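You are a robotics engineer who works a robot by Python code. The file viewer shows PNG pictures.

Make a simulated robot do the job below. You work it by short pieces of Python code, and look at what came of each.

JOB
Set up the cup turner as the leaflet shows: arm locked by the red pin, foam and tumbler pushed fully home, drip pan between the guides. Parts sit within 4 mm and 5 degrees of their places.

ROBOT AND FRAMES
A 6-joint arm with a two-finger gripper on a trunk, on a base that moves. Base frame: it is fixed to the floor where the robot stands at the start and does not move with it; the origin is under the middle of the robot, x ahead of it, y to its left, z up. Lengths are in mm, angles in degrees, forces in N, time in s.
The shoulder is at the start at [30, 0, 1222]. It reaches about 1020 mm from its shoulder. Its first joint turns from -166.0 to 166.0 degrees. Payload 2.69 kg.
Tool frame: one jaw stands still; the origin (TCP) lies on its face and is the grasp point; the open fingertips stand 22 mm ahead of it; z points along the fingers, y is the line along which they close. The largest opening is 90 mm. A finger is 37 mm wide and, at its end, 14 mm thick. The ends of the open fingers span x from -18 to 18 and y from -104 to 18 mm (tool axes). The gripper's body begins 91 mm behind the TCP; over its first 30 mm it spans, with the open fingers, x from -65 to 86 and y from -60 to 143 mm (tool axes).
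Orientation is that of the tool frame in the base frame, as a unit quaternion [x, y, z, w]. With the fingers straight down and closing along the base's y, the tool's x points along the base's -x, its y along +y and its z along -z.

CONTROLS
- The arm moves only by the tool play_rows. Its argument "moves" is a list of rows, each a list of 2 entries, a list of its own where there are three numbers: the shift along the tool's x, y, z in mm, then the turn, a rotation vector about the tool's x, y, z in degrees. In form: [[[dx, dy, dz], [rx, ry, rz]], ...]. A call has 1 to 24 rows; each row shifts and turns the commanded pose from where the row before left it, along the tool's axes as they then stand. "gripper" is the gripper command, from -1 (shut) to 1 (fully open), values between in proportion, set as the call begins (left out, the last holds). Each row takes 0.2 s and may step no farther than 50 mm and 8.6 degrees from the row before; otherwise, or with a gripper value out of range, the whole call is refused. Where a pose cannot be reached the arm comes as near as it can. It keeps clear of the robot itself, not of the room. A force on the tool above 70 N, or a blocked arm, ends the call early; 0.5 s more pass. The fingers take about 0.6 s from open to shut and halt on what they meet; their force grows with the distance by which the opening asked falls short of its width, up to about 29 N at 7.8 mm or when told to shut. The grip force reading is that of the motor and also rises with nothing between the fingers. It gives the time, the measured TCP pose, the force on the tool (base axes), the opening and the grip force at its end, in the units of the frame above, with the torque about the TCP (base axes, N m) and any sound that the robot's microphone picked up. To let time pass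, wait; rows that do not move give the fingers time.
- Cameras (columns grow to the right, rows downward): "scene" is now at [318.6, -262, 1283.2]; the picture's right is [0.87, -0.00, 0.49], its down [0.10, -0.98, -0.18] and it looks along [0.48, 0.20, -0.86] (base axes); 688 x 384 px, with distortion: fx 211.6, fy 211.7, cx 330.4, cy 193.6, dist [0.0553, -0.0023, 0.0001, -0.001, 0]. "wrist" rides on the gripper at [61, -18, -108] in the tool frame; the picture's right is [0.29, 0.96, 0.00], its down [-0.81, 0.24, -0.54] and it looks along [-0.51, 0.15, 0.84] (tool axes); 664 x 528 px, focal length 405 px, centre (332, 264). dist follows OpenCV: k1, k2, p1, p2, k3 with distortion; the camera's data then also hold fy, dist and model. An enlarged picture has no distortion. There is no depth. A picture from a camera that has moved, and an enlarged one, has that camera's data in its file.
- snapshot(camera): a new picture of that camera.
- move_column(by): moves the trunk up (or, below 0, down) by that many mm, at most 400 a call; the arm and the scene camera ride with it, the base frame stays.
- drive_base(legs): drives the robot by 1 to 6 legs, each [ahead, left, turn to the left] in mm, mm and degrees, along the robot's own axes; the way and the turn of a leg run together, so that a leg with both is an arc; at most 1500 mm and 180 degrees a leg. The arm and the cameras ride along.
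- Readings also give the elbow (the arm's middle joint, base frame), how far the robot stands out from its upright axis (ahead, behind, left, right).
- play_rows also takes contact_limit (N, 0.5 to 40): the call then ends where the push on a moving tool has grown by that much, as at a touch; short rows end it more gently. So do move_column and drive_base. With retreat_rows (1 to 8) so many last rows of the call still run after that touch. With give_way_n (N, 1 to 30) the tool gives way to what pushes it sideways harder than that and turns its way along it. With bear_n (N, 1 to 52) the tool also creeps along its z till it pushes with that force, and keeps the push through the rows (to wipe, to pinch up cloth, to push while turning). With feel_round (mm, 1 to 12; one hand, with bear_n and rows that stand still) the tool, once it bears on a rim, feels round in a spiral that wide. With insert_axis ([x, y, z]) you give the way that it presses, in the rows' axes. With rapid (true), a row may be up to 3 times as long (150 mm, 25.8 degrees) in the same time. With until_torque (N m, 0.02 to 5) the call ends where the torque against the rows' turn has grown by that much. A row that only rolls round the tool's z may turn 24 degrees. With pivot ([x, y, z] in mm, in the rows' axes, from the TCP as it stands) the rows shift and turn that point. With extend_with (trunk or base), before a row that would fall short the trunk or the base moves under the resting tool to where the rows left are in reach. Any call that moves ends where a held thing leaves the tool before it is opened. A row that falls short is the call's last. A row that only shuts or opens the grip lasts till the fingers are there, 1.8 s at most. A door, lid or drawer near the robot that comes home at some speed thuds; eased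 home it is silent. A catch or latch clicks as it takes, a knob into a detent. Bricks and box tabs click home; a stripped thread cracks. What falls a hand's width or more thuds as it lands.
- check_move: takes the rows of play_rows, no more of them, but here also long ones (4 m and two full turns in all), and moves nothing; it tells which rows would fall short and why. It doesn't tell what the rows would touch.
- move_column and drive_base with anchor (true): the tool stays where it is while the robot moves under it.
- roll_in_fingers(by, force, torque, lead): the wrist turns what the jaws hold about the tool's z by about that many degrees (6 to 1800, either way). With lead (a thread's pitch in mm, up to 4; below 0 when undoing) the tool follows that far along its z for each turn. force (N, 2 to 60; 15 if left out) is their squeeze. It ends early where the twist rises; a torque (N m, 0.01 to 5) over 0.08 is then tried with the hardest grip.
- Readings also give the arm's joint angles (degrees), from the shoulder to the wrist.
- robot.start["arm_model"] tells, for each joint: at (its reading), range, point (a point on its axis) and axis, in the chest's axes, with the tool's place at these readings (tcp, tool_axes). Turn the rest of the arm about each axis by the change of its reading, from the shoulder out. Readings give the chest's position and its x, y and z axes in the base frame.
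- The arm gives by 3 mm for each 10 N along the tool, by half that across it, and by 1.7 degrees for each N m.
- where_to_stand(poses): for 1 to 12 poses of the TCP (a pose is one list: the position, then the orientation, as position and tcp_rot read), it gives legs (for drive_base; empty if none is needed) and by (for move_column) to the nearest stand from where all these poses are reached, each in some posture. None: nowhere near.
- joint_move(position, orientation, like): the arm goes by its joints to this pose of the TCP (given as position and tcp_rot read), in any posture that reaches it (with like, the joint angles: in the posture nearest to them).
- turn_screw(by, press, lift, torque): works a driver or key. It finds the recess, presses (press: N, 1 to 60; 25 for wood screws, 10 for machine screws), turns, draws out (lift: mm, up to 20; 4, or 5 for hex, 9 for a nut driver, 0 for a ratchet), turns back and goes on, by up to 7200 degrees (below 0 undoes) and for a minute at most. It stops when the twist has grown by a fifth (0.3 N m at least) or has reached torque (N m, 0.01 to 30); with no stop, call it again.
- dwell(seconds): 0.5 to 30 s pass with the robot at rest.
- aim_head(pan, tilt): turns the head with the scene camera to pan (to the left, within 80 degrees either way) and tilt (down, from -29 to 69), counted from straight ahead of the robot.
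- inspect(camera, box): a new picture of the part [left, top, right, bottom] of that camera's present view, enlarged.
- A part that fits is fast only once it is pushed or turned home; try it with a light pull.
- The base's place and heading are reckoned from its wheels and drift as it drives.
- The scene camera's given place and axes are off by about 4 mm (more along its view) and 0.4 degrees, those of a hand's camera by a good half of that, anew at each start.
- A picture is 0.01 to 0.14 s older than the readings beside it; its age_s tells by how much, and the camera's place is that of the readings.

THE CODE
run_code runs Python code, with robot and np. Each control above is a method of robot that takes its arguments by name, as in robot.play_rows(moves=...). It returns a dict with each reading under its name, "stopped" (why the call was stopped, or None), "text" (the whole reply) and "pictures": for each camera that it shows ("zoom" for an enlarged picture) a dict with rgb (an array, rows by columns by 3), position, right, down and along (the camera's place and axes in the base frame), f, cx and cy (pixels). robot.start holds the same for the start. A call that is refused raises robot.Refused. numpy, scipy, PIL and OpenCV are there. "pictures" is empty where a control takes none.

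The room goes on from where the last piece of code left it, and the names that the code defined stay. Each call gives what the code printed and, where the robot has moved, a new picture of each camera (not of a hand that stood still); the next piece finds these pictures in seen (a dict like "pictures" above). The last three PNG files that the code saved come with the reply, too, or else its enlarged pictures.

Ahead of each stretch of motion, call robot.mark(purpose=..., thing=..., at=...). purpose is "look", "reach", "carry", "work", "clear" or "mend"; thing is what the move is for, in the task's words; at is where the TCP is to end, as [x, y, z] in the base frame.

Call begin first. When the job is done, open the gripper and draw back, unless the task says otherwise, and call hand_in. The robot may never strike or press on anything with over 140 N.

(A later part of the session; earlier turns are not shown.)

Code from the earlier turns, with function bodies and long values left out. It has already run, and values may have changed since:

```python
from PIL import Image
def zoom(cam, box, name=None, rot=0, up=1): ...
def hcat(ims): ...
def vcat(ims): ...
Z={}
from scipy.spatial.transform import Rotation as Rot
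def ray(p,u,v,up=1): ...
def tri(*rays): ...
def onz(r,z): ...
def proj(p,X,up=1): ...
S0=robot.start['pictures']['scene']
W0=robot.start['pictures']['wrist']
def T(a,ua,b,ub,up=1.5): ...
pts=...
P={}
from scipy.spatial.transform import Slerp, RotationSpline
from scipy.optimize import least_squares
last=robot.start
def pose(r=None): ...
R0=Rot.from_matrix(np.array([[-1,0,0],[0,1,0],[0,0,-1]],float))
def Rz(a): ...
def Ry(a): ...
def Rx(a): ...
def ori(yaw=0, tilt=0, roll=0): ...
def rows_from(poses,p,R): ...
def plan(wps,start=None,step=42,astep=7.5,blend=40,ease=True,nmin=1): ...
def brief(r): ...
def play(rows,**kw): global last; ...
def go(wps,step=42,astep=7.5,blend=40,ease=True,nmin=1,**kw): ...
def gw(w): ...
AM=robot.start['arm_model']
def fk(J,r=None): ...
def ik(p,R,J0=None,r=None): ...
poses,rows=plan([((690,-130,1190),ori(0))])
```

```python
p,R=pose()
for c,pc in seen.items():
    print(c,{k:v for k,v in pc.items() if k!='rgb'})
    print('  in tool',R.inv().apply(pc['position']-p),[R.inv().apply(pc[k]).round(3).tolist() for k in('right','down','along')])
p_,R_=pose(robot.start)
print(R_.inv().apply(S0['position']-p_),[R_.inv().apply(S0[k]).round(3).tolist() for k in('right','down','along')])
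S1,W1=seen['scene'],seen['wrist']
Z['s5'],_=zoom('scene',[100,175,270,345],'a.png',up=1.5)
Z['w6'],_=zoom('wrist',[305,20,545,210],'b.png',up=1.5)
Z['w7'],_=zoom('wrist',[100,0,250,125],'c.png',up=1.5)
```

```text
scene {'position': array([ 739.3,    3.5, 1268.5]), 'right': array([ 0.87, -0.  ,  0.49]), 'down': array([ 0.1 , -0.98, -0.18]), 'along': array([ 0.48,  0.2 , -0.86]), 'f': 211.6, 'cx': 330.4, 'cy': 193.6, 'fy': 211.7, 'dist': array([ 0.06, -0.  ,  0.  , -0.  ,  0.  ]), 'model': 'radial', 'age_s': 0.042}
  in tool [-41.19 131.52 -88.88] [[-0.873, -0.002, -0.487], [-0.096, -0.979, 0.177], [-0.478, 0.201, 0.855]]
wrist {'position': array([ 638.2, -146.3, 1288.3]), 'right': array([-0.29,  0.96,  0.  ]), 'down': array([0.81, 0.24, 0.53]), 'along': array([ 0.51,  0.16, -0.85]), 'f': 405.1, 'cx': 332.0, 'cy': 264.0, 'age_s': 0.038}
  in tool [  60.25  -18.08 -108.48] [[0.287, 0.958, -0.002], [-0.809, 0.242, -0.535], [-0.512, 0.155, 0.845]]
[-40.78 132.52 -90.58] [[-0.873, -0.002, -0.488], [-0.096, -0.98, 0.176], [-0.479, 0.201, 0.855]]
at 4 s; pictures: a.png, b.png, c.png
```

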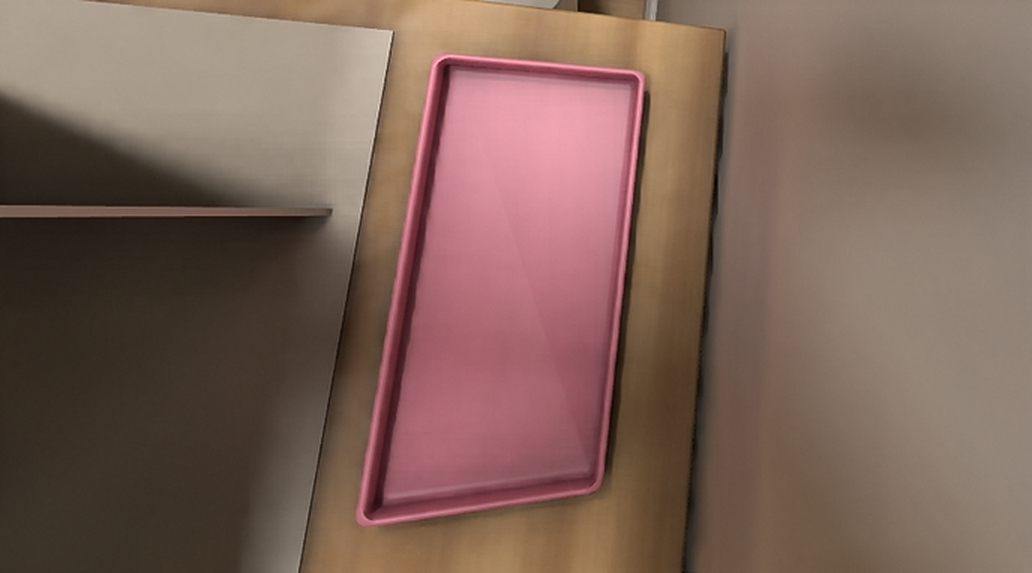

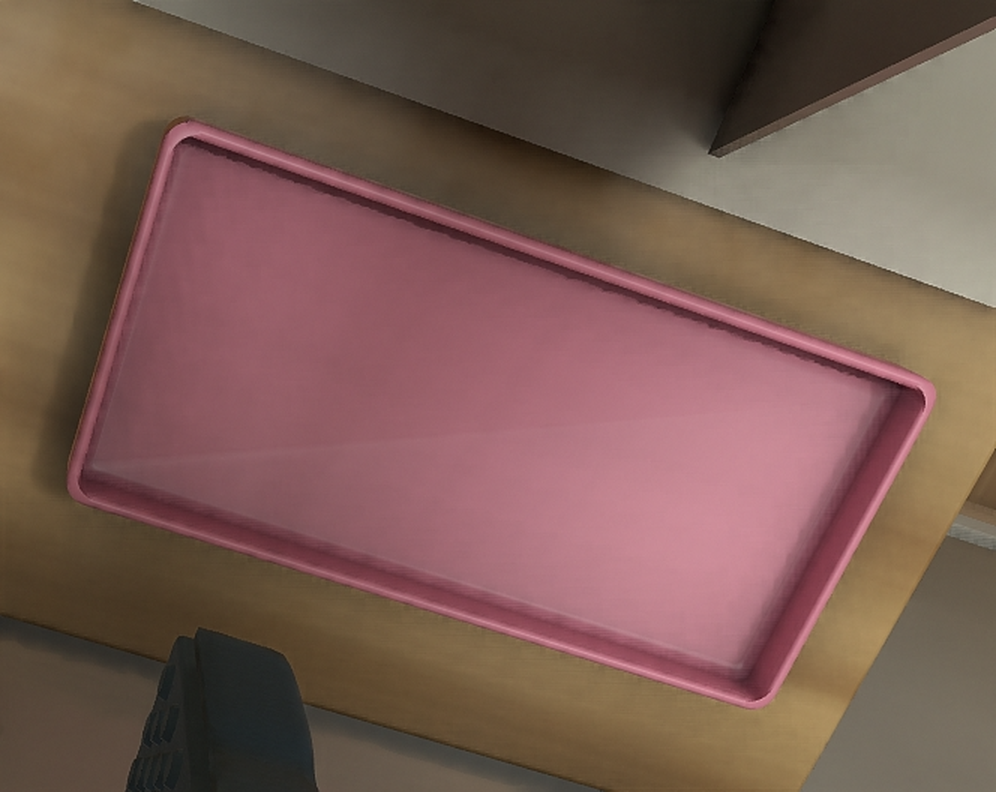

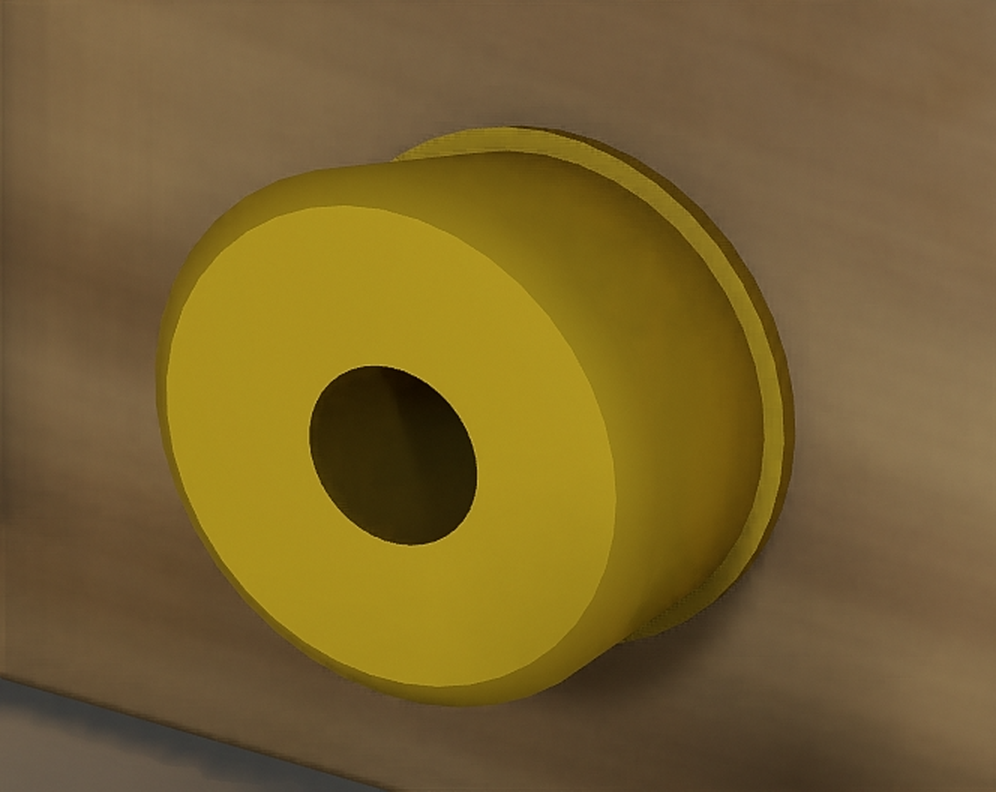

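```python
print(fk(last['joint angles'])[0], last['position'])
for k,v in {'pan -x+y':('s5',(437,58),'w6',(930,387)),'pan +x+y':('s5',(641,75),'w6',(763,703)),'pan +x-y':('s5',(597,488),'w6',(74,494)),'pan -x-y':('s5',(360,521),'w6',(178,126)),
 'floor+x+y':('s5',(627,97),'w6',(745,672)),'rib':('s5',(331,212),'w6',(714,154))}.items():
    X,e=T(*v);P[k]=X;print(k,X,e)
print('bead',tri(ray(S1,190,358),ray(W1,279.5,99)))
print('table corner',tri(ray(Z['s5'],726,30,1.5),ray(W1,492,221)))
print('table edge',onz(ray(W1,30,87),822),onz(ray(W1,492,221),822),onz(ray(W1,340,180),822))
print('skirting',onz(ray(Z['s5'],645,10,1.5),0),onz(ray(Z['s5'],657,10,1.5),80),onz(ray(W1,540,143),0),onz(ray(W1,660,181),0),onz(ray(W1,537,149),80))
print('foot',onz(ray(Z['s5'],392,30,1.5),822))
Z['s6'],_=zoom('scene',[190,100,305,200],'a.png',up=1.5)
Z['w8'],_=zoom('wrist',[480,100,664,240],'b.png',up=1.5)
```

```text
[ 696.18 -127.51 1181.52] [698.2, -128.1, 1179.7]
pan -x+y [669.93  79.52 839.83] [3.54, 3.54]
pan +x+y [758.04  78.6  843.77] [3.51, 3.51]
pan +x-y [ 757.58 -121.53  842.89] [2.41, 2.41]
pan -x-y [ 668.77 -121.7   836.83] [2.57, 2.57]
floor+x+y [751.17  66.27 848.84] [4.78, 4.78]
rib [637.7    7.24 823.48] [3.35, 3.35]
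bead (array([ 736.59, -177.1 ,  816.86]), [2.02, 2.02])
table corner (array([801.21, 113.14, 824.53]), [4.1, 4.1])
table edge [ 798.79 -432.82  822.  ] [798.59 116.7  822.  ] [802.35 -85.55 822.  ]
skirting [800.64 328.3    0.  ] [813.13 310.07  80.  ] [791.99 591.51   0.  ] [ 787.03 1044.89    0.  ] [800.73 546.95  80.  ]
foot [650.92  92.55 822.  ]
at 4 s; pictures: a.png, b.png
```

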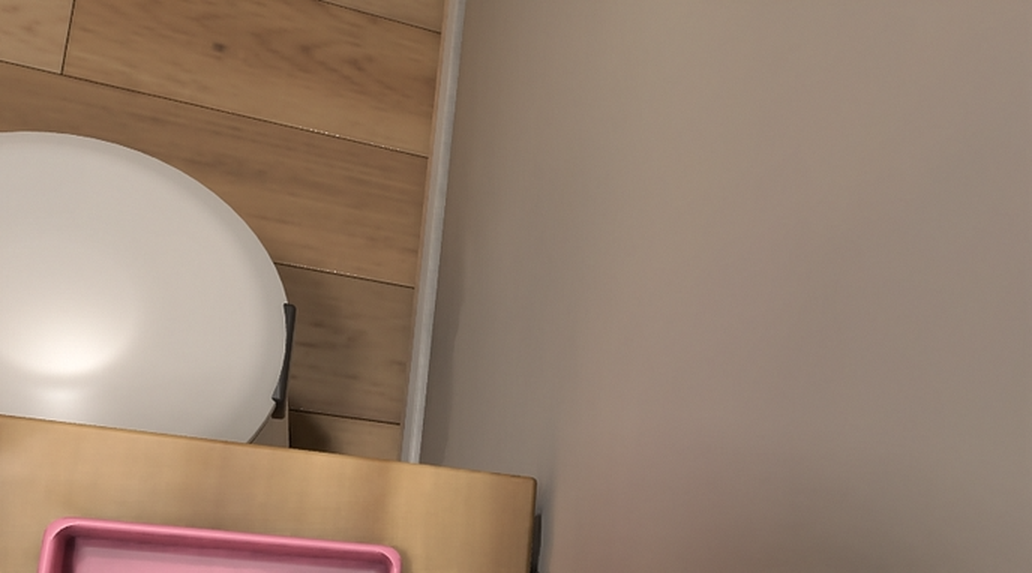

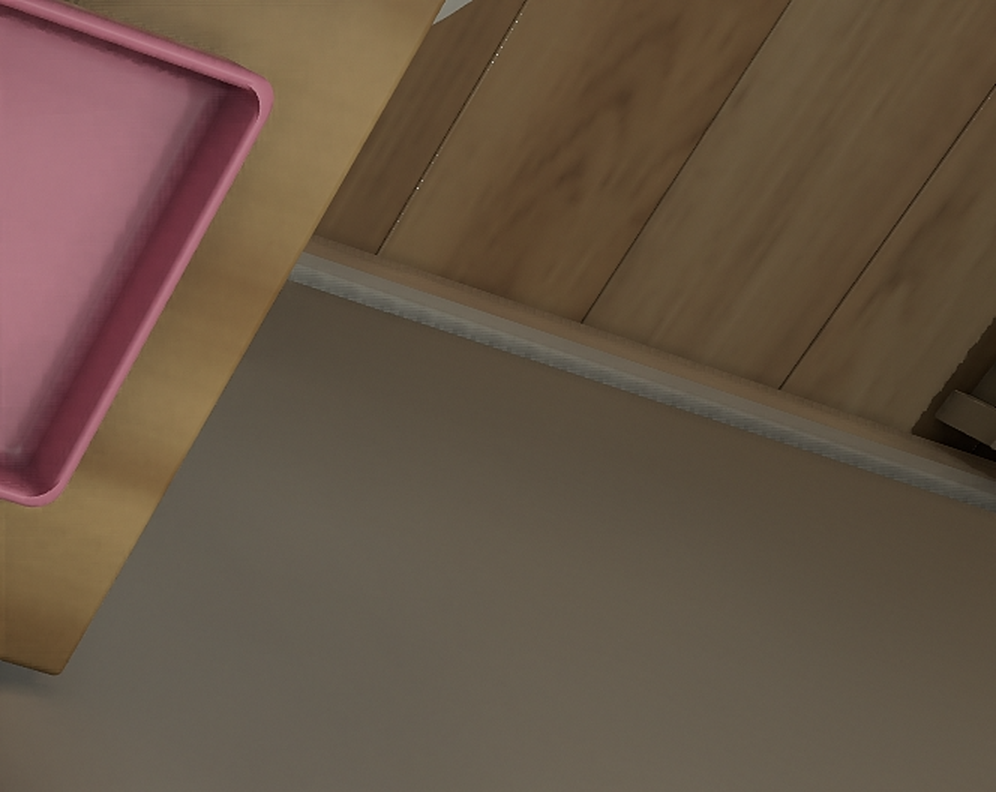

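```python
Z['S0'],Z['W0'],Z['S1'],Z['W1']=S0,W0,S1,W1
VP={k:0 for k in('w1','w2','w3','w4','w5','s1','s2','s3','s4','S0','W0')}
VP.update({k:1 for k in('s5','s6','w6','w7','w8','S1','W1')})
OBS=[]  # name, view, u, v, up, sigma(px in shown image)
def ob(n,view,uv,up=1.5,sig=1.5): OBS.append((n,view,uv[0],uv[1],up,sig))
for k,v in pts.items(): ob(k,v[0],v[1]);ob(k,v[2],v[3])
for k,v in {'panA':('s5',(437,58),'w6',(930,387)),'panB':('s5',(641,75),'w6',(763,703)),'panC':('s5',(597,488),'w6',(74,494)),'panD':('s5',(360,521),'w6',(178,126)),'rib':('s5',(331,212),'w6',(714,154)),'tabFL':('s6',(537,478),'w8',(62,674))}.items():
    ob(k,v[0],v[1],sig=2);ob(k,v[2],v[3],sig=2)
ob('bead','S1',(190,358),1,.6);ob('bead','W1',(279.5,99),1,.6)
ob('leafTR','s1',(996,161));ob('leafTR','w5',(502,751))
ob('tabFR','w1',(171,445),sig=2);ob('tabNR','W0',(243,47),1,1);ob('tabNL','s4',(315,54),sig=2)
ob('footR','w1',(624,280));ob('footL','s5',(392,30));ob('footL','W1',(545,94),1,1)
ob('tabE1','w7',(0,676),sig=3);ob('tabE2','w7',(385,790),sig=3)
ob('plate_fr','w1',(207,432),sig=2);ob('plate_fl','w1',(492,488),sig=2);ob('plate_fl','W1',(91,83),1,1)
SAME=[(2,['dotL','dotR','plate_nl','plate_nr','plate_fl','plate_fr'],.5),(2,['guide_fl','guide_fr','guide_nl_in','guide_nr_out'],.4),
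 (2,['sockhole','sock_ftL','sock_ftR','sock_btL','sock_btR'],.3),(2,['sock_fbL','sock_fbR'],.3),(0,['sock_ftL','sock_fbL'],.3),(0,['sock_ftR','sock_fbR'],.3),
 (2,['board1','board2'],.5),(2,['panA','panB','panC','panD'],.4),(2,['tabFL','tabFR','tabNR','tabNL','tabE1','tabE2'],.5),(2,['tabFL','footR','footL','rib','bead','blue'],1.5),
 (0,['tabFL','tabFR','tabE1','tabE2'],1.5),(0,['footL','footR'],2)]
def corr(view,x,xp):
    p=Z[view];c=0 if view[0] in 'sS' else 1
    A=np.array([p['right'],p['down'],p['along']]).T
    U,_,Vt=np.linalg.svd(A);A=U@Vt
    d=x[6*c:6*c+6]
    A2=Rot.from_rotvec(np.radians(xp[3:])).as_matrix()@A@Rot.from_rotvec(np.radians(d[3:])).as_matrix()
    q=dict(p);q['position']=np.array(p['position'])+A@d[:3]+xp[:3];q['right'],q['down'],q['along']=A2.T
    return q
def BA(show=True,extra=None):
    global CAL,PP,XP
    names=sorted({o[0] for o in OBS});ni={n:i for i,n in enumerate(names)}
    pids=sorted(set(VP.values()));npz=len(pids);pi={p:i for i,p in enumerate(pids)}
    X0=[]
    for n in names:
        rs=[ray(Z[o[1]],o[2],o[3],o[4]) for o in OBS if o[0]==n]
        X0.append(tri(*rs)[0] if len(rs)>1 else onz(rs[0],828))
    X0=np.array(X0)
    views=sorted({o[1] for o in OBS})
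    vo={v:[o for o in OBS if o[1]==v] for v in views}
    def f(x,det=False):
        xp=x[12:12+6*npz].reshape(-1,6);X=x[12+6*npz:].reshape(-1,3);r=[];D=[]
        for v in views:
            q=corr(v,x,xp[pi[VP[v]]]);os_=vo[v]
            uv=proj(q,X[[ni[o[0]] for o in os_]]);up=np.array([[o[4]] for o in os_])
            e=((uv+.5)*up-.5-np.array([o[2:4] for o in os_]))/np.array([[o[5]] for o in os_])
            r.append(e.ravel());D+=[(o[0],v,ee) for o,ee in zip(os_,e)]
        for ax,ns,s in SAME:
            v=X[[ni[n] for n in ns],ax];r.append((v-v.mean())/s)
        r.append(x[:12]/np.array([3,3,5,.35,.35,.35,1.6,1.6,2.5,.2,.2,.2]))
        r.append((xp/np.array([.4,.4,.4,.05,.05,.05])).ravel())
        r.append(((X-X0)/200).ravel())
        if extra: r.append(np.array(extra({n:X[ni[n]] for n in names})))
        return D if det else np.concatenate(r)
    s=least_squares(f,np.r_[np.zeros(12+6*npz),X0.ravel()],loss='soft_l1',f_scale=2,max_nfev=40)
    CAL=s.x[:12];XP=dict(zip(pids,s.x[12:12+6*npz].reshape(-1,6)));PP=dict(zip(names,s.x[12+6*npz:].reshape(-1,3)))
    sd=np.sqrt(np.diag(np.linalg.pinv(s.jac.T@s.jac)))
    print('cost',s.cost,'cal',CAL,'sd',sd[:12]);print('poses',{k:v.round(2).tolist() for k,v in XP.items()})
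    print('outliers',[(a,b,c.round(1).tolist()) for a,b,c in f(s.x,True) if np.abs(c).max()>2.2])
    if show:
        for n,e in zip(names,sd[12+6*npz:].reshape(-1,3)):
            if show is True or any(n.startswith(k) for k in show): print(n,PP[n],e.round(1))
def C(view): return corr(view,CAL,XP.get(VP.get(view),np.zeros(6)))
BA()
o,d=ray(C('W1'),598,0);print('rib top',o+d*(7-o[1])/d[1])
```

```text
cost 15.254661934368482 cal [-1.83 -1.94 -6.21 -0.36 -0.2  -0.27 -0.64  0.32  1.49 -0.13  0.03  0.03] sd [1.88 2.05 2.59 0.23 0.19 0.17 1.51 1.48 2.46 0.16 0.16 0.13]
poses {0: [0.02, -0.03, 0.07, -0.0, -0.0, 0.05], 1: [-0.02, 0.03, -0.08, 0.0, -0.0, -0.05]}
outliers []
armhole [ 362.35 -311.52  884.81] [2.1 2.  3.4]
bead [ 732.25 -174.41  839.17] [2.2 2.2 3.3]
blue [ 404.38 -110.62  839.08] [2.2 2.7 3.5]
board1 [ 293.31 -290.69  857.45] [2.1 2.1 3.4]
board2 [ 294.05 -152.16  857.53] [2.1 2.5 3.4]
dotL [ 626.2  -376.3   848.24] [2.4 2.3 3.1]
dotR [ 626.31 -456.32  848.2 ] [2.4 2.4 3.1]
footL [647.84  87.12 839.73] [2.3 2.5 3.4]
footR [ 648.   -331.66  839.38] [2.8 2.4 3.4]
guide_fl [ 567.22 -362.26  857.67] [2.4 2.2 3.3]
guide_fr [ 566.81 -469.01  857.64] [2.4 2.4 3.3]
guide_nl_in [ 356.38 -368.84  857.69] [2.1 2.1 3.2]
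guide_nr_out [ 355.98 -468.29  857.76] [2.1 2.2 3.2]
leafTR [ 604.93 -331.37 1102.87] [3.6 2.  3.2]
panA [668.4   72.49 857.89] [2.2 2.4 3.3]
panB [753.74  72.99 857.94] [2.2 2.5 3.3]
panC [ 753.25 -121.47  858.02] [2.2 2.1 3.3]
panD [ 667.35 -121.32  857.91] [2.2 2.  3.2]
pintop [ 312.82 -221.79  873.29] [2.1 2.3 3.6]
plate_fl [ 769.67 -357.09  848.26] [2.4 2.5 3.1]
plate_fr [ 769.94 -475.61  848.2 ] [3.1 2.7 3.1]
plate_nl [ 346.47 -355.97  848.16] [2.1 2.1 3.1]
plate_nr [ 346.1  -474.05  848.14] [2.1 2.2 3.1]
rib [637.27   3.39 840.16] [2.3 2.2 3.4]
sock_btL [ 682.37 -402.63  939.24] [2.8 2.2 3.2]
sock_btR [ 682.47 -429.71  939.23] [2.8 2.3 3.2]
sock_fbL [ 647.09 -402.57  911.52] [2.6 2.2 3.4]
sock_fbR [ 647.42 -429.89  911.51] [2.6 2.3 3.4]
sock_ftL [ 646.99 -402.35  939.19] [2.6 2.2 3.2]
sock_ftR [ 647.35 -429.73  939.17] [2.6 2.2 3.2]
sockhole [ 661.91 -416.3   939.21] [2.7 2.2 3.2]
tabE1 [ 794.99 -357.    838.38] [2.3 2.7 3.4]
tabE2 [ 795.42 -294.66  838.4 ] [2.3 2.4 3.4]
tabFL [796.08 106.57 838.48] [2.3 2.6 3.3]
tabFR [ 794.69 -490.56  838.31] [2.9 2.8 3.3]
tabNL [277.5  106.55 838.39] [2.4 4.1 3.4]
tabNR [ 278.25 -488.23  838.39] [2.3 2.4 3.4]
rib top [589.39   7.   995.67]
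at 4 s; pictures: none, as the robot has not moved
```

```python
print('skirt base',onz(ray(C('s6'),416,287,1.5),0),onz(ray(C('w8'),377,254,1.5),0),onz(ray(C('w8'),780,388,1.5),0))
for h in (60,80,100): print('wall/skirt top',h,onz(ray(C('s6'),437,287,1.5),h),onz(ray(C('w8'),600,378,1.5),h))
robot.mark(purpose='reach',thing='drip pan',at=[710,-117,866])
go([((710,-122,1030),ori(8))],gripper=gw(30))
print(last['stands out'],last['robot x, y, heading'],last['chest position'],fk(last['joint angles'])[0])
```

```text
skirt base [791.71 481.42   0.  ] [789.75 623.26   0.  ] [790.24 903.19   0.  ]
wall/skirt top 60 [806.92 462.62  60.  ] [808.03 750.79  60.  ]
wall/skirt top 80 [805.73 455.06  80.  ] [805.28 736.17  80.  ]
wall/skirt top 100 [804.54 447.5  100.  ] [802.54 721.54 100.  ]
t 5.8 stop None | p [ 710.4 -124.4 1028.4] z [0.004, 0.0, -1.0] y [-0.136, 0.991, -0.0] | F [0.3, -0.5, -0.6] M [0.01, -0.03, 0.01] w 30.3 g 0.1 | J [10.5, 52.8, 0.0, 69.4, 0.1, 57.3, -18.4]
[772.0, 270.0, 270.0, 270.0] [0.8, 3.1, -0.1] [4.7, -1.0, 1222.1] [ 707.97 -123.87 1030.75]
at 6 s; pictures: scene, wrist
```

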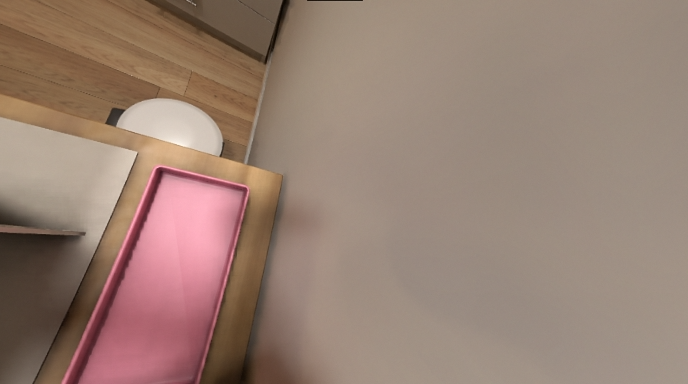

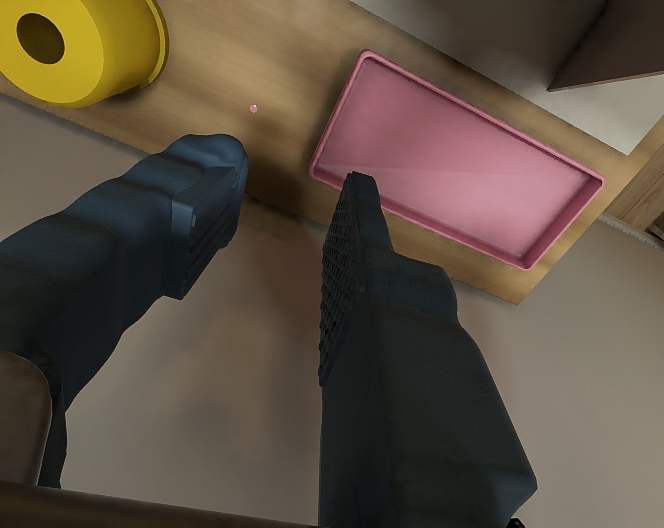

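```python
Z['S2'],Z['W2']=seen['scene'],seen['wrist']
WT={'position':np.array([60.3,-18,-109.2]),'right':np.array([0.287,0.958,-0.002]),'down':np.array([-0.809,0.242,-0.535]),'along':np.array([-0.512,0.155,0.845]),'f':405.1,'cx':332,'cy':264}
p,R=pose();print(R.inv().apply(Z['W2']['position']-p))
def ony(r,y): o,d=r;return o+d*(y-o[1])/d[1]
def onx(r,x): o,d=r;return o+d*(x-o[0])/d[0]
for uv in [(183,298),(197,207),(237,167),(247,160),(240,220),(228,243),(235,137)]: print('mov',uv,ony(ray(WT,*uv),-30.3))
for uv in [(16,278),(22,210),(15,120),(2,92)]: print('movopen',uv,ony(ray(WT,*uv),-90))
for uv in [(349,174),(322,385),(359,290),(322,255),(335,215)]: print('fix',uv,ony(ray(WT,*uv),0))
Z['w9'],_=zoom('wrist',[120,110,420,400],'a.png',up=1.5)
im=Image.open('a.png');Image.fromarray((255*(np.array(im)/255.)**.55).astype('uint8')).save('a.png')
Z['w10'],_=zoom('wrist',[295,30,625,290],'b.png',up=1.5)
Z['w11'],_=zoom('wrist',[0,0,180,143],'c.png',up=1.5)
```

```text
[  61.52  -18.29 -107.44]
mov (183, 298) [ 12.68 -30.3  -53.57]
mov (197, 207) [ 29.67 -30.3  -52.08]
mov (237, 167) [ 23.13 -30.3  -15.36]
mov (247, 160) [ 18.84 -30.3    2.58]
mov (240, 220) [ -7.44 -30.3   15.88]
mov (228, 243) [ -4.33 -30.3   -5.41]
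mov (235, 137) [ 33.52 -30.3  -26.26]
movopen (16, 278) [-33.88 -90.    -7.1 ]
movopen (22, 210) [-13.28 -90.    -0.93]
movopen (15, 120) [ 12.81 -90.     0.46]
movopen (2, 92) [ 20.52 -90.    -3.02]
fix (349, 174) [19.55  0.   13.45]
fix (322, 385) [ -6.94   0.   -48.63]
fix (359, 290) [ 18.46   0.   -46.95]
fix (322, 255) [-11.3    0.    13.24]
fix (335, 215) [ 4.46  0.   14.08]
at 6 s; pictures: a.png, b.png, c.png
```

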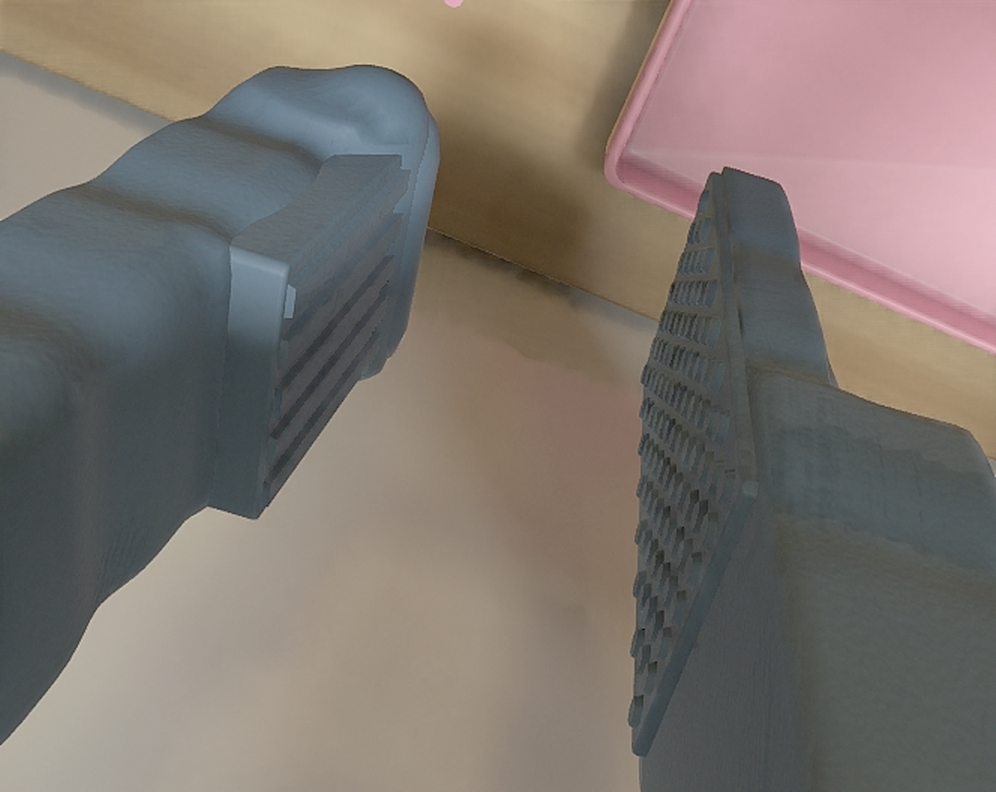

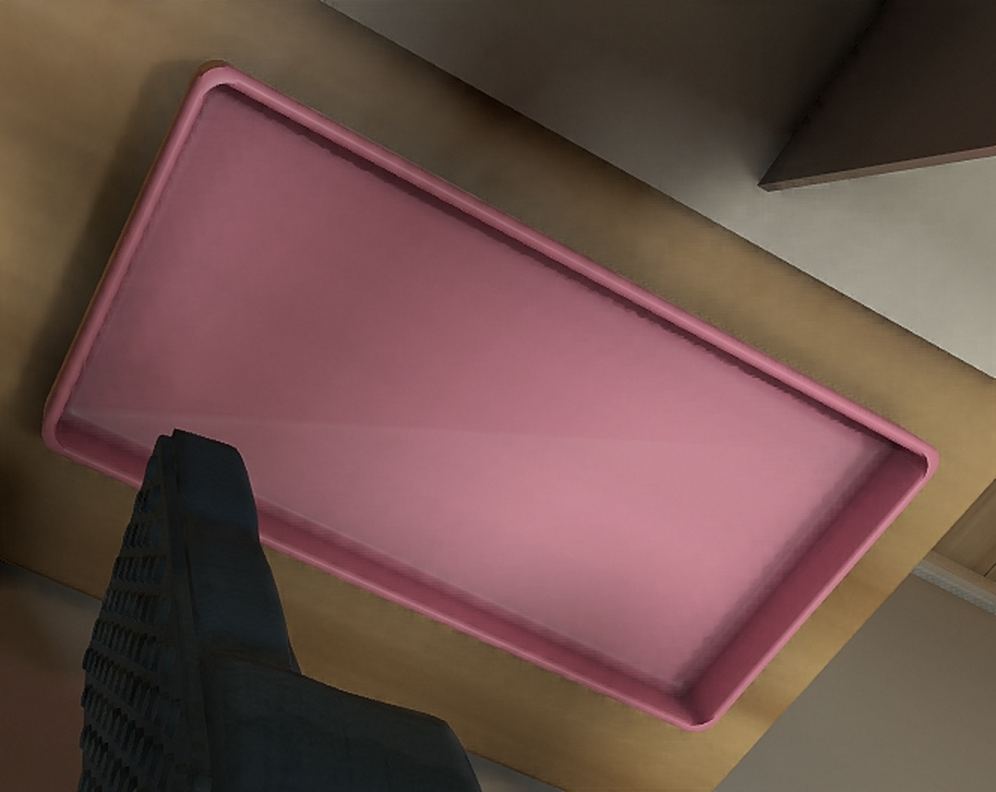

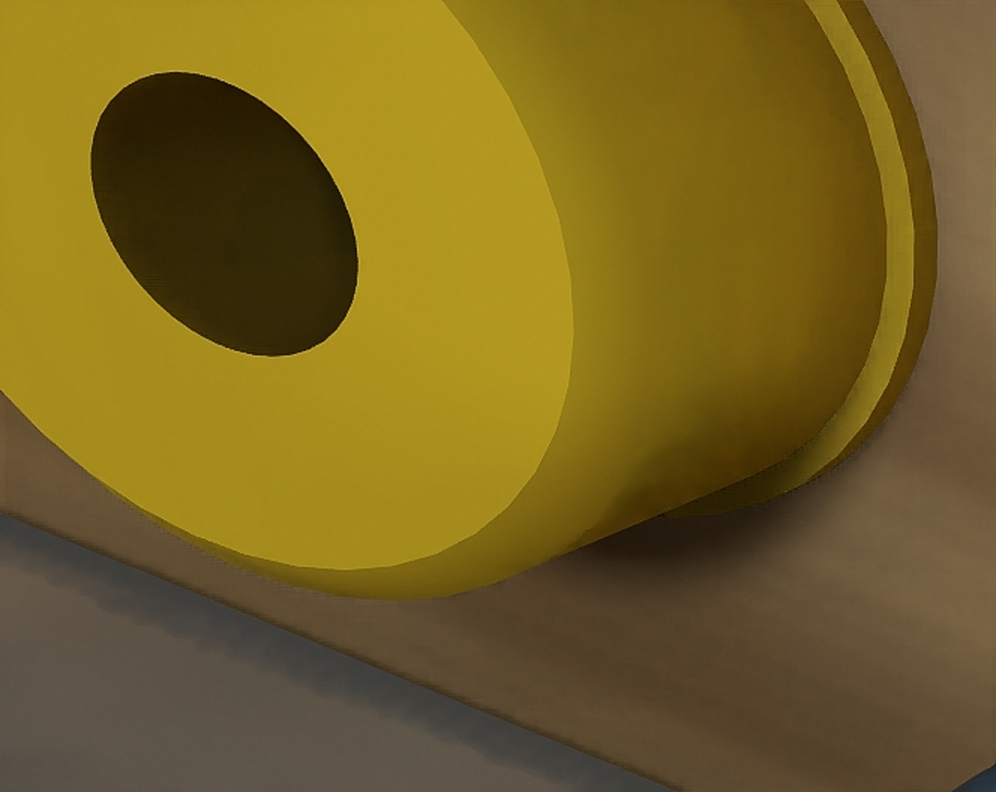

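```python
def toolcam(z,base=WT):
    q=dict(base);q.update(f=z['f'],cx=z['cx'],cy=z['cy']);return q
def sym(cam,a,b,up=1.5):
    o,d1=ray(cam,*a,up);o,d2=ray(cam,*b,up)
    A=np.array([[d1[0],d2[0]],[d1[1],-d2[1]],[d1[2],-d2[2]]]);t=np.linalg.lstsq(A,[-2*o[0],0,0],rcond=None)[0]
    return o+t[0]*d1,o+t[1]*d2
c=toolcam(Z['w9'])
print('mov pad back',sym(c,(290,268),(262,517)))
print('mov pad front',sym(c,(405,168),(385,362)))
print('mov tip',sym(c,(432,110),(405,340)))
print('fix pad back',sym(c,(750,487),(640,755)))
print('fix pad front',sym(c,(712,175),(641,385)))
VP.update({k:2 for k in('S2','W2','w9','w10','w11')})
ob('panA','w10',(933,458),sig=2);ob('panB','w10',(702,727),sig=2);ob('panC','w10',(48,440),sig=2);ob('panD','w10',(212,74),sig=2)
ob('rib','w10',(763,187));ob('bead','W2',(253.3,108.3),1,.6);ob('footL','W2',(626,155),1,.8);ob('tabFL','W2',(518,305),1,1)
ob('footL','S2',(137,152),1,.7);ob('tabFL','S2',(282.5,175),1,.8);ob('rib','S2',(84,234),1,.8);ob('panA','S2',(157,168),1,.8);ob('panB','S2',(248,187),1,.8)
ob('foamtop','w7',(393,455),sig=2);ob('foamtop','w11',(227,215),sig=3)
BA(['pan','tab','foam','leaf','sockhole','dot','guide'])
```

```text
mov pad back (array([ 13.72, -37.21, -23.23]), array([-13.72, -36.86, -23.15]))
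mov pad front (array([ 12.49, -33.45,   7.87]), array([-12.47, -31.77,   8.08]))
mov tip (array([ 15.63, -33.12,  19.43]), array([-15.6 , -31.12,  19.66]))
fix pad back (array([ 15.36,   2.08, -41.43]), array([-15.36,   2.23, -41.47]))
fix pad front (array([15.92,  1.33, 24.19]), array([-15.92,   1.2 ,  24.21]))
cost 22.976283939667997 cal [-2.34 -1.48 -5.31 -0.39 -0.13 -0.25 -0.83  0.83  1.9  -0.04 -0.04  0.05] sd [1.75 1.75 2.53 0.18 0.15 0.16 1.47 1.49 2.47 0.12 0.14 0.12]
poses {0: [-0.04, -0.08, 0.06, -0.02, 0.01, 0.04], 1: [-0.01, -0.12, -0.3, -0.02, 0.0, -0.08], 2: [0.05, 0.2, 0.23, 0.03, -0.01, 0.02]}
outliers []
dotL [ 627.03 -377.32  846.58] [2.2 2.1 2.9]
dotR [ 627.11 -457.51  846.55] [2.3 2.2 2.9]
foamtop [ 725.49 -273.68  910.22] [2.1 2.  3.4]
guide_fl [ 568.05 -363.19  855.88] [2.2 2.  3. ]
guide_fr [ 567.6  -470.21  855.85] [2.3 2.2 3. ]
guide_nl_in [ 356.75 -369.54  855.91] [1.9 1.9 3. ]
guide_nr_out [ 356.29 -469.25  855.96] [2. 2. 3.]
leafTR [ 605.23 -332.08 1101.92] [3.2 1.8 3. ]
panA [669.26  72.38 855.16] [1.9 2.  2.8]
panB [754.53  72.98 855.15] [1.9 2.  2.8]
panC [ 753.73 -122.23  855.31] [1.9 1.8 2.8]
panD [ 667.9  -122.11  855.26] [1.9 1.7 2.8]
sockhole [ 662.71 -417.36  937.82] [2.5 2.1 3.1]
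tabE1 [ 795.48 -358.97  836.34] [2.1 2.3 3. ]
tabE2 [ 795.95 -296.34  836.35] [2.1 2.1 3. ]
tabFL [796.85 106.08 836.42] [2.  2.1 3. ]
tabFR [ 795.68 -492.08  836.31] [2.6 2.5 3. ]
tabNL [278.17 106.7  836.36] [2.2 3.5 3. ]
tabNR [ 278.3  -489.31  836.36] [2.2 2.2 3. ]
at 6 s; pictures: none, as the robot has not moved
```

```python
c=C('w10')
print('floor corner',onz(ray(c,680,695,1.5),838.5),onz(ray(c,892,445,1.5),838.5))
print('outer +y edge',onz(ray(c,825,598,1.5),854.5),'outer -y',onz(ray(c,122,250,1.5),853.5),'outer -x',onz(ray(c,570,250,1.5),853.5),'outer +x',onz(ray(c,480,643,1.5),854))
poses,rows=plan([((720,-40,1005),ori(7)),((718,60,955),ori(5)),((712,79,898),ori(-0.3))],blend=40,step=35)
print(robot.check_move(moves=rows)['text'])
robot.mark(purpose='reach',thing='drip pan',at=[712,78,860])
play(rows,gripper=gw(17))
print(last['stands out'])
```

```text
floor corner [754.06  73.09 838.5 ] [671.92  73.75 838.5 ]
outer +y edge [709.47  75.89 854.5 ] outer -y [ 707.31 -124.11  853.5 ] outer -x [666.24 -34.54 853.5 ] outer +x [757.77   3.17 854.  ]
every row is in reach
t 9.1 stop None | p [710.   76.7 896.4] z [-0.0, -0.006, -1.0] y [0.002, 1.0, -0.006] | F [0.7, -0.4, 1.8] M [0.01, 0.03, 0.0] w 17.2 g 0.1 | J [-6.6, 63.7, 0.0, 69.7, -0.4, 46.4, 7.1]
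[789.0, 270.0, 270.0, 270.0]
at 9 s; pictures: scene, wrist
```

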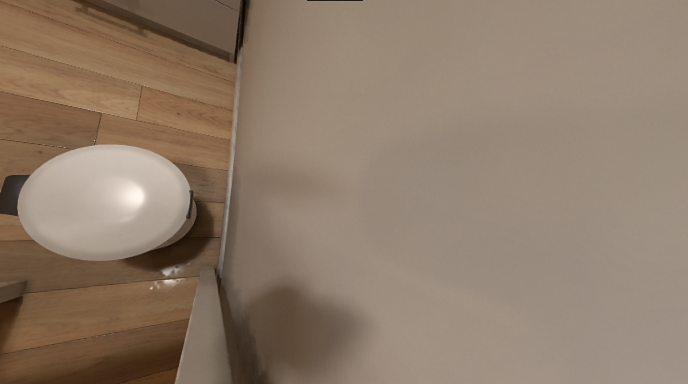

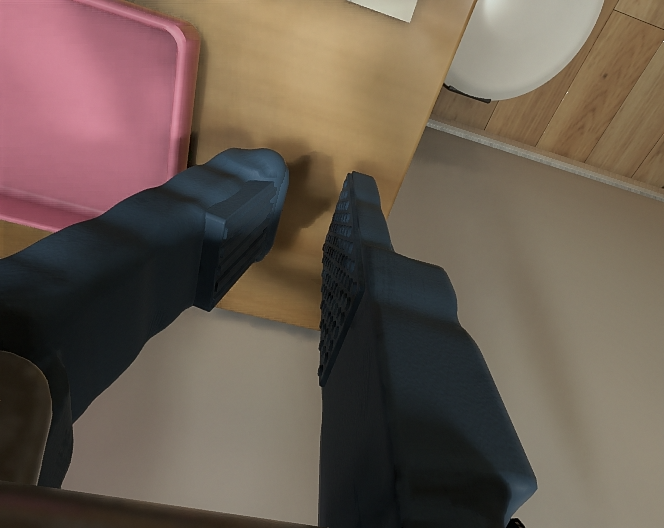

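```python
Z['S3'],Z['W3']=seen['scene'],seen['wrist']
c=C('W3')
for n in('footL','tabFL','panA','panB'): print(n,proj(c,PP[n]))
for uv in [(185,28),(110,3),(173,170),(0,218),(60,230)]: print(uv,onz(ray(c,*uv),855))
print(last['text'])
r=robot.snapshot(camera='wrist');print(r['text'])
Z['w12'],_=zoom('wrist',[0,0,330,262],'a.png',up=1.5)
Z['w13'],_=zoom('wrist',[300,0,500,160],'b.png',up=1.5)
```

```text
footL [[409.77  18.13]]
tabFL [[339.76 331.69]]
panA [[355.11  74.98]]
panB [[297.09 275.53]]
(185, 28) [671.59  15.65 855.  ]
(110, 3) [671.36  -7.53 855.  ]
(173, 170) [720.69  15.72 855.  ]
(0, 218) [761.65 -51.03 855.  ]
(60, 230) [760.51 -27.64 855.  ]
clock: 9.1
position: [710.0, 76.7, 896.4]
tcp_rot: [0.001, 1.0, -0.003, 0.0]
wrist_force: [0.7, -0.4, 1.8]
moment: [0.01, 0.03, 0.0]
gripper_width: 17.2
grasp_force: 0.1
joint angles: [-6.6, 63.7, 0.0, 69.7, -0.4, 46.4, 7.1]
elbow: [407.4, 43.8, 1366.9]
joints allow a turn about the tool's z of: [160.0, -180.0]
trunk travel left (down, up): [-291.0, 249.0]
robot x, y, heading: [0.8, 3.1, -0.1]
stands out: [789.0, 270.0, 270.0, 270.0]
chest position: [4.6, 0.1, 1221.7]
chest axes: [[1.0, 0.0, -0.0042], [0.0, 1.0, -0.0005], [0.0042, 0.0005, 1.0]]
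head pan, tilt: [-29.2, -11.6]
taken
at 9 s; pictures: a.png, b.png
```

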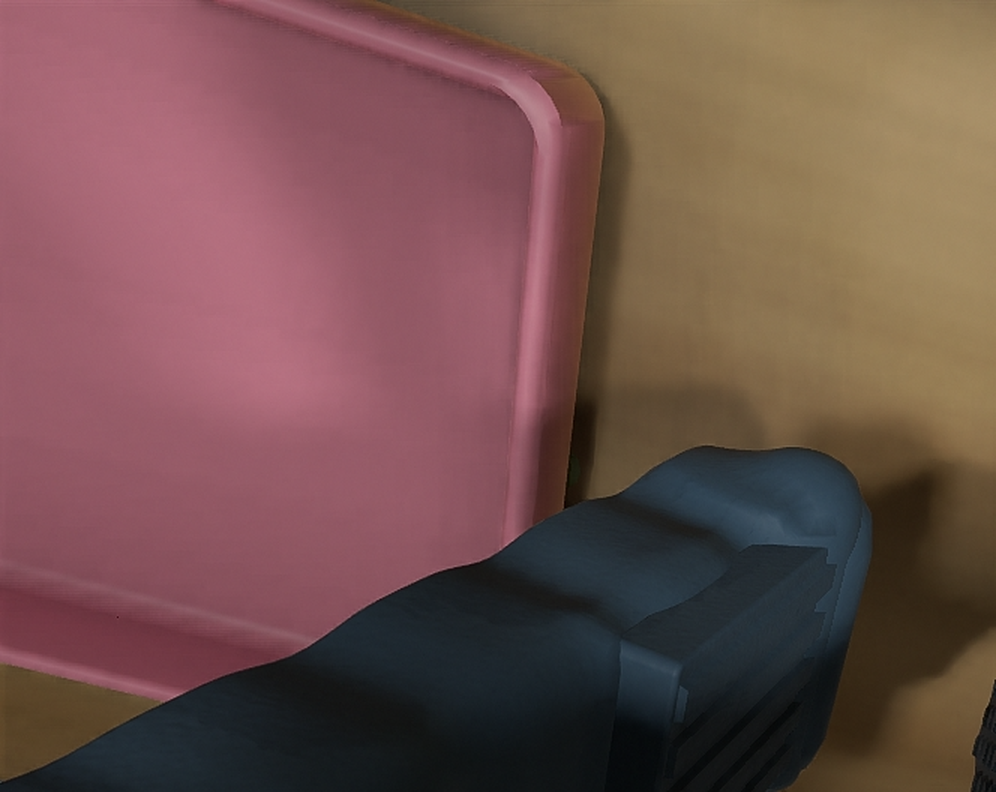

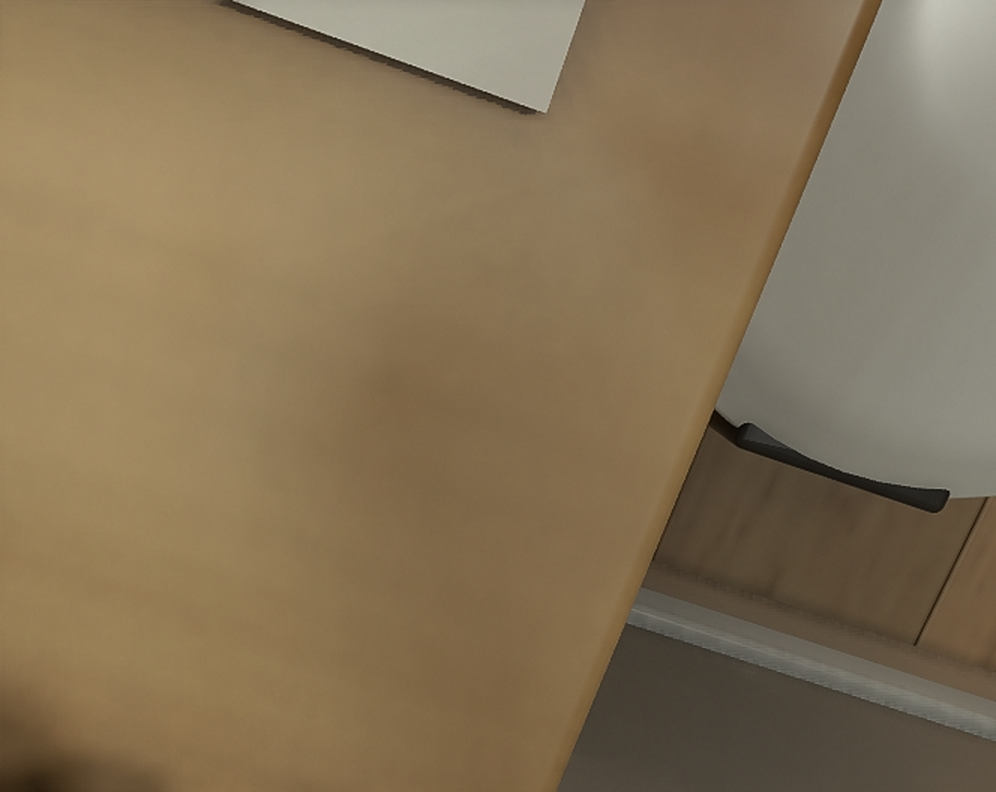

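```python
VP.update({k:3 for k in('S3','W3','w12','w13')})
ob('footL','w13',(547,112),sig=2);ob('tabE3','W3',(220,308.5),1,1);ob('tabE4','W3',(315,329.5),1,1)
ob('tabS1','w13',(880,2),sig=3);ob('tabS2','w13',(560,788),sig=3)
SAME[8][1].extend(['tabE3','tabE4','tabS1','tabS2']);SAME[10][1].extend(['tabE3','tabE4']);SAME.append((1,['tabFL','tabS1','tabS2','tabNL'],1.))
BA(['pan','tab','foam','foot'])
c=C('w12')
for n,uv,z in [('rim',(546,160),855),('rim',(520,510),855),('bot',(602,150),837),('bot',(566,500),837),('rim-x',(270,8),855),('rim-x',(490,76),855),('rim+x out',(0,663),853.5),('rim+x out',(165,700),853.5)]: print(n,onz(ray(c,*uv,1.5),z))
c=toolcam(Z['w12']);print(sym(c,(872,520),(825,755)))
```

```text
cost 25.30442824790684 cal [-1.87 -1.1  -5.6  -0.37 -0.04 -0.25 -1.38  0.65  1.89 -0.17 -0.03  0.07] sd [1.6  1.7  2.48 0.15 0.14 0.13 1.51 1.45 2.45 0.11 0.11 0.1 ]
poses {0: [-0.05, -0.05, 0.06, -0.01, 0.02, 0.04], 1: [0.04, -0.1, -0.22, -0.02, -0.01, -0.08], 2: [0.33, 0.27, 0.29, 0.04, -0.03, 0.02], 3: [-0.32, -0.11, -0.13, -0.01, 0.02, 0.0]}
outliers []
foamtop [ 726.42 -273.88  910.19] [2.  2.  3.4]
footL [649.48  86.53 838.27] [1.8 1.6 2.7]
footR [ 650.02 -332.71  838.2 ] [2.5 2.  2.9]
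panA [670.34  72.26 855.5 ] [1.8 1.7 2.7]
panB [755.65  72.96 855.5 ] [1.8 1.8 2.7]
panC [ 754.76 -122.35  855.66] [1.8 1.7 2.7]
panD [ 668.94 -122.24  855.6 ] [1.8 1.7 2.7]
tabE1 [ 796.35 -358.68  837.32] [2.  2.2 2.8]
tabE2 [ 796.86 -296.18  837.34] [2.  2.  2.8]
tabE3 [798.35  39.9  837.44] [2.2 1.7 2.7]
tabE4 [798.23  91.82 837.43] [2.2 1.7 2.7]
tabFL [797.94 105.92 837.32] [1.9 1.7 2.7]
tabFR [ 796.88 -492.19  837.28] [2.5 2.3 2.7]
tabNL [279.15 106.29 837.35] [2.1 2.  2.7]
tabNR [ 279.13 -489.22  837.36] [2.1 2.1 2.8]
tabS1 [636.75 106.53 837.37] [1.8 1.7 2.8]
tabS2 [695.18 106.55 837.37] [1.8 1.7 2.8]
rim [679.15  14.51 855.  ]
rim [720.24  14.87 855.  ]
bot [679.31  15.61 837.  ]
bot [725.03  15.68 837.  ]
rim-x [672.99 -14.16 855.  ]
rim-x [672.77   8.09 855.  ]
rim+x out [763.42 -52.75 853.5 ]
rim+x out [763.07 -31.28 853.5 ]
(array([ 14.58, -18.24,  13.79]), array([-14.57, -16.89,  13.78]))
at 9 s; pictures: none, as the robot has not moved
```

```python
robot.mark(purpose='reach',thing='drip pan',at=[714,19.5,861])
go([((714,19.5,890),ori(0)),((714,19.5,868),ori(0))],blend=8,step=20)
Z['W4']=robot.snapshot(camera='wrist')['pictures']['wrist']
p,R=pose();print(R.inv().apply(Z['W4']['position']-p))
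```

```text
t 10.8 stop None | p [718.7  23.2 870. ] z [0.0, 0.004, -1.0] y [0.004, 1.0, 0.004] | F [-0.1, 1.0, 0.0] M [-0.03, 0.02, -0.03] w 17.2 g 0.1 | J [-1.9, 66.9, 0.0, 67.4, 0.3, 45.5, 1.9]
[  60.83  -17.11 -109.27]
at 11 s; pictures: scene, wrist
```

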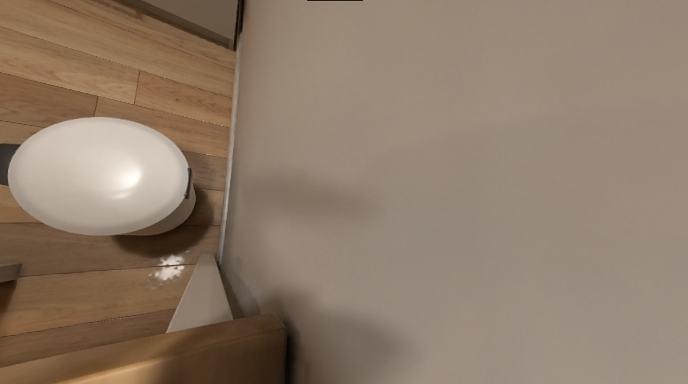

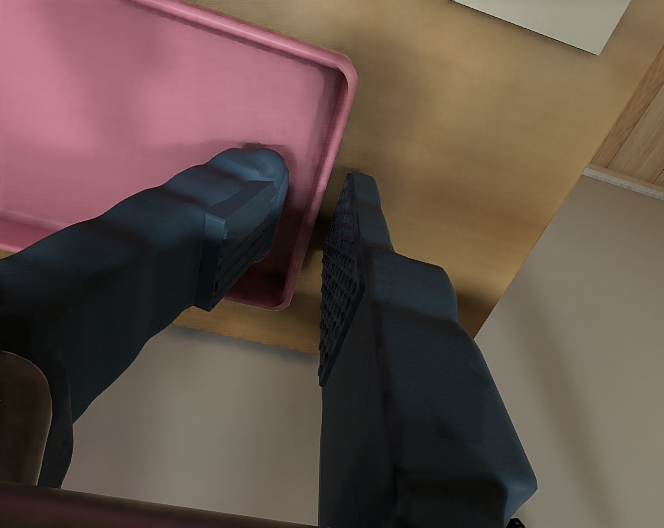

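```python
Z['S4']=seen['scene']
def camR(p):
    A=np.array([p['right'],p['down'],p['along']]).T;U,_,Vt=np.linalg.svd(A);return Rot.from_matrix(U@Vt)
meas=[([277.9,-394.6,1192.7],[-0.001,1,0,-0.001]),([698.2,-128.1,1179.7],[-0.001,1,0,-0.001]),None,([710,76.7,896.4],[0.001,1,-0.003,0]),(last['position'],last['tcp_rot'])]
y=np.array([-0.136,0.991,0]);z=np.array([0.004,0,-1.]);meas[2]=([710.4,-124.4,1028.4],camR({'right':np.cross(y,z),'down':y,'along':z}).as_quat())
Rs=[];ts=[]
for i in range(5):
    w,s=Z['W%d'%i],Z['S%d'%i];R=Rot.from_quat(meas[i][1])
    Rs.append(R.inv()*camR(w));ts.append(R.inv().apply(w['position']-np.array(meas[i][0])))
    print(i,ts[-1],Rs[-1].as_rotvec(degrees=True),'scene in wrist',camR(w).inv().apply(s['position']-w['position']),(camR(w).inv()*camR(s)).as_rotvec(degrees=True))
RWT=Rot.concatenate(Rs).mean();TWT=np.mean(ts,0);print(TWT,RWT.as_matrix().T.round(4).tolist())
def cpose(w=None):
    w=w or robot.snapshot(camera='wrist')['pictures']['wrist']
    R=camR(w)*RWT.inv();return w['position']-R.apply(TWT),R
tg=[((700,-130,1175),ori(0)),((710,-122,1030),ori(8)),((712,79,898),ori(-.3)),((714,19.5,868),ori(0))]
cp,cR=cpose(Z['W0'])
for i in range(4):
    mp,mR=np.array(meas[i][0]),Rot.from_quat(meas[i][1])
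    d=mR.inv().apply(np.array(tg[i][0])-mp);dR=mR.inv()*tg[i][1]
    cp,cR=cp+cR.apply(d),cR*dR
    a,aR=cpose(Z['W%d'%i]);b,bR=cpose(Z['W%d'%(i+1)])
    print(i+1,'cam',b,'vs chain',b-cp,(bR*cR.inv()).as_rotvec(degrees=True),'vs prev',b-(a+aR.apply(d)),(bR*(aR*dR).inv()).as_rotvec(degrees=True))
print(cp,fk(last['joint angles'])[0])
c=C('W4')
for uv in [(352,105),(297,280)]: print(onz(ray(c,*uv),854.5))
print(proj(c,PP['footL']),onz(ray(c,598,54),838.3))
```

```text
0 [  60.36  -17.68 -109.88] [-27.86 -20.77  71.32] scene in wrist [115.06 107.59  91.36] [  3.87   1.02 104.58]
1 [  60.25  -18.08 -108.48] [-27.84 -20.59  71.25] scene in wrist [114.1  107.8   91.73] [  3.73   1.03 104.65]
2 [  61.53  -18.28 -107.44] [-27.82 -20.69  71.07] scene in wrist [114.89 109.1   91.05] [  3.86   1.05 104.61]
3 [  59.07  -17.18 -110.1 ] [-27.86 -20.64  71.4 ] scene in wrist [115.58 106.92  92.27] [  3.79   1.04 104.5 ]
4 [  60.83  -17.11 -109.27] [-27.82 -20.6   71.11] scene in wrist [114.35 108.05  92.46] [  3.76   0.93 104.63]
[  60.41  -17.66 -109.03] [[0.2874, 0.9578, -0.0007], [-0.8088, 0.2423, -0.5358], [-0.513, 0.1546, 0.8443]]
1 cam [ 698.26 -128.45 1179.1 ] vs chain [-2.54  2.56  2.65] [0.05 0.25 0.23] vs prev [-2.54  2.56  2.65] [0.05 0.25 0.23]
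2 cam [ 709.39 -125.14 1026.81] vs chain [-3.74 -0.15  0.02] [-0.04 -0.07  0.18] vs prev [-0.53 -2.89 -2.58] [-0.09 -0.32 -0.04]
3 cam [711.35  77.15 897.46] vs chain [-3.46 -1.19  1.17] [-0.25 -0.01  0.07] vs prev [ 0.76 -0.96  1.28] [-0.21  0.06 -0.11]
4 cam [718.17  23.86 870.19] vs chain [-0.4   2.58  2.62] [-0.1   0.01  0.13] vs prev [2.99 3.89 1.2 ] [0.15 0.02 0.06]
[718.56  21.28 867.57] [716.6   24.82 871.96]
[681.24  18.07 854.5 ]
[745.6  17.6 854.5]
[[592.02  56.46]] [648.38  87.86 838.3 ]
at 11 s; pictures: none, as the robot has not moved
```

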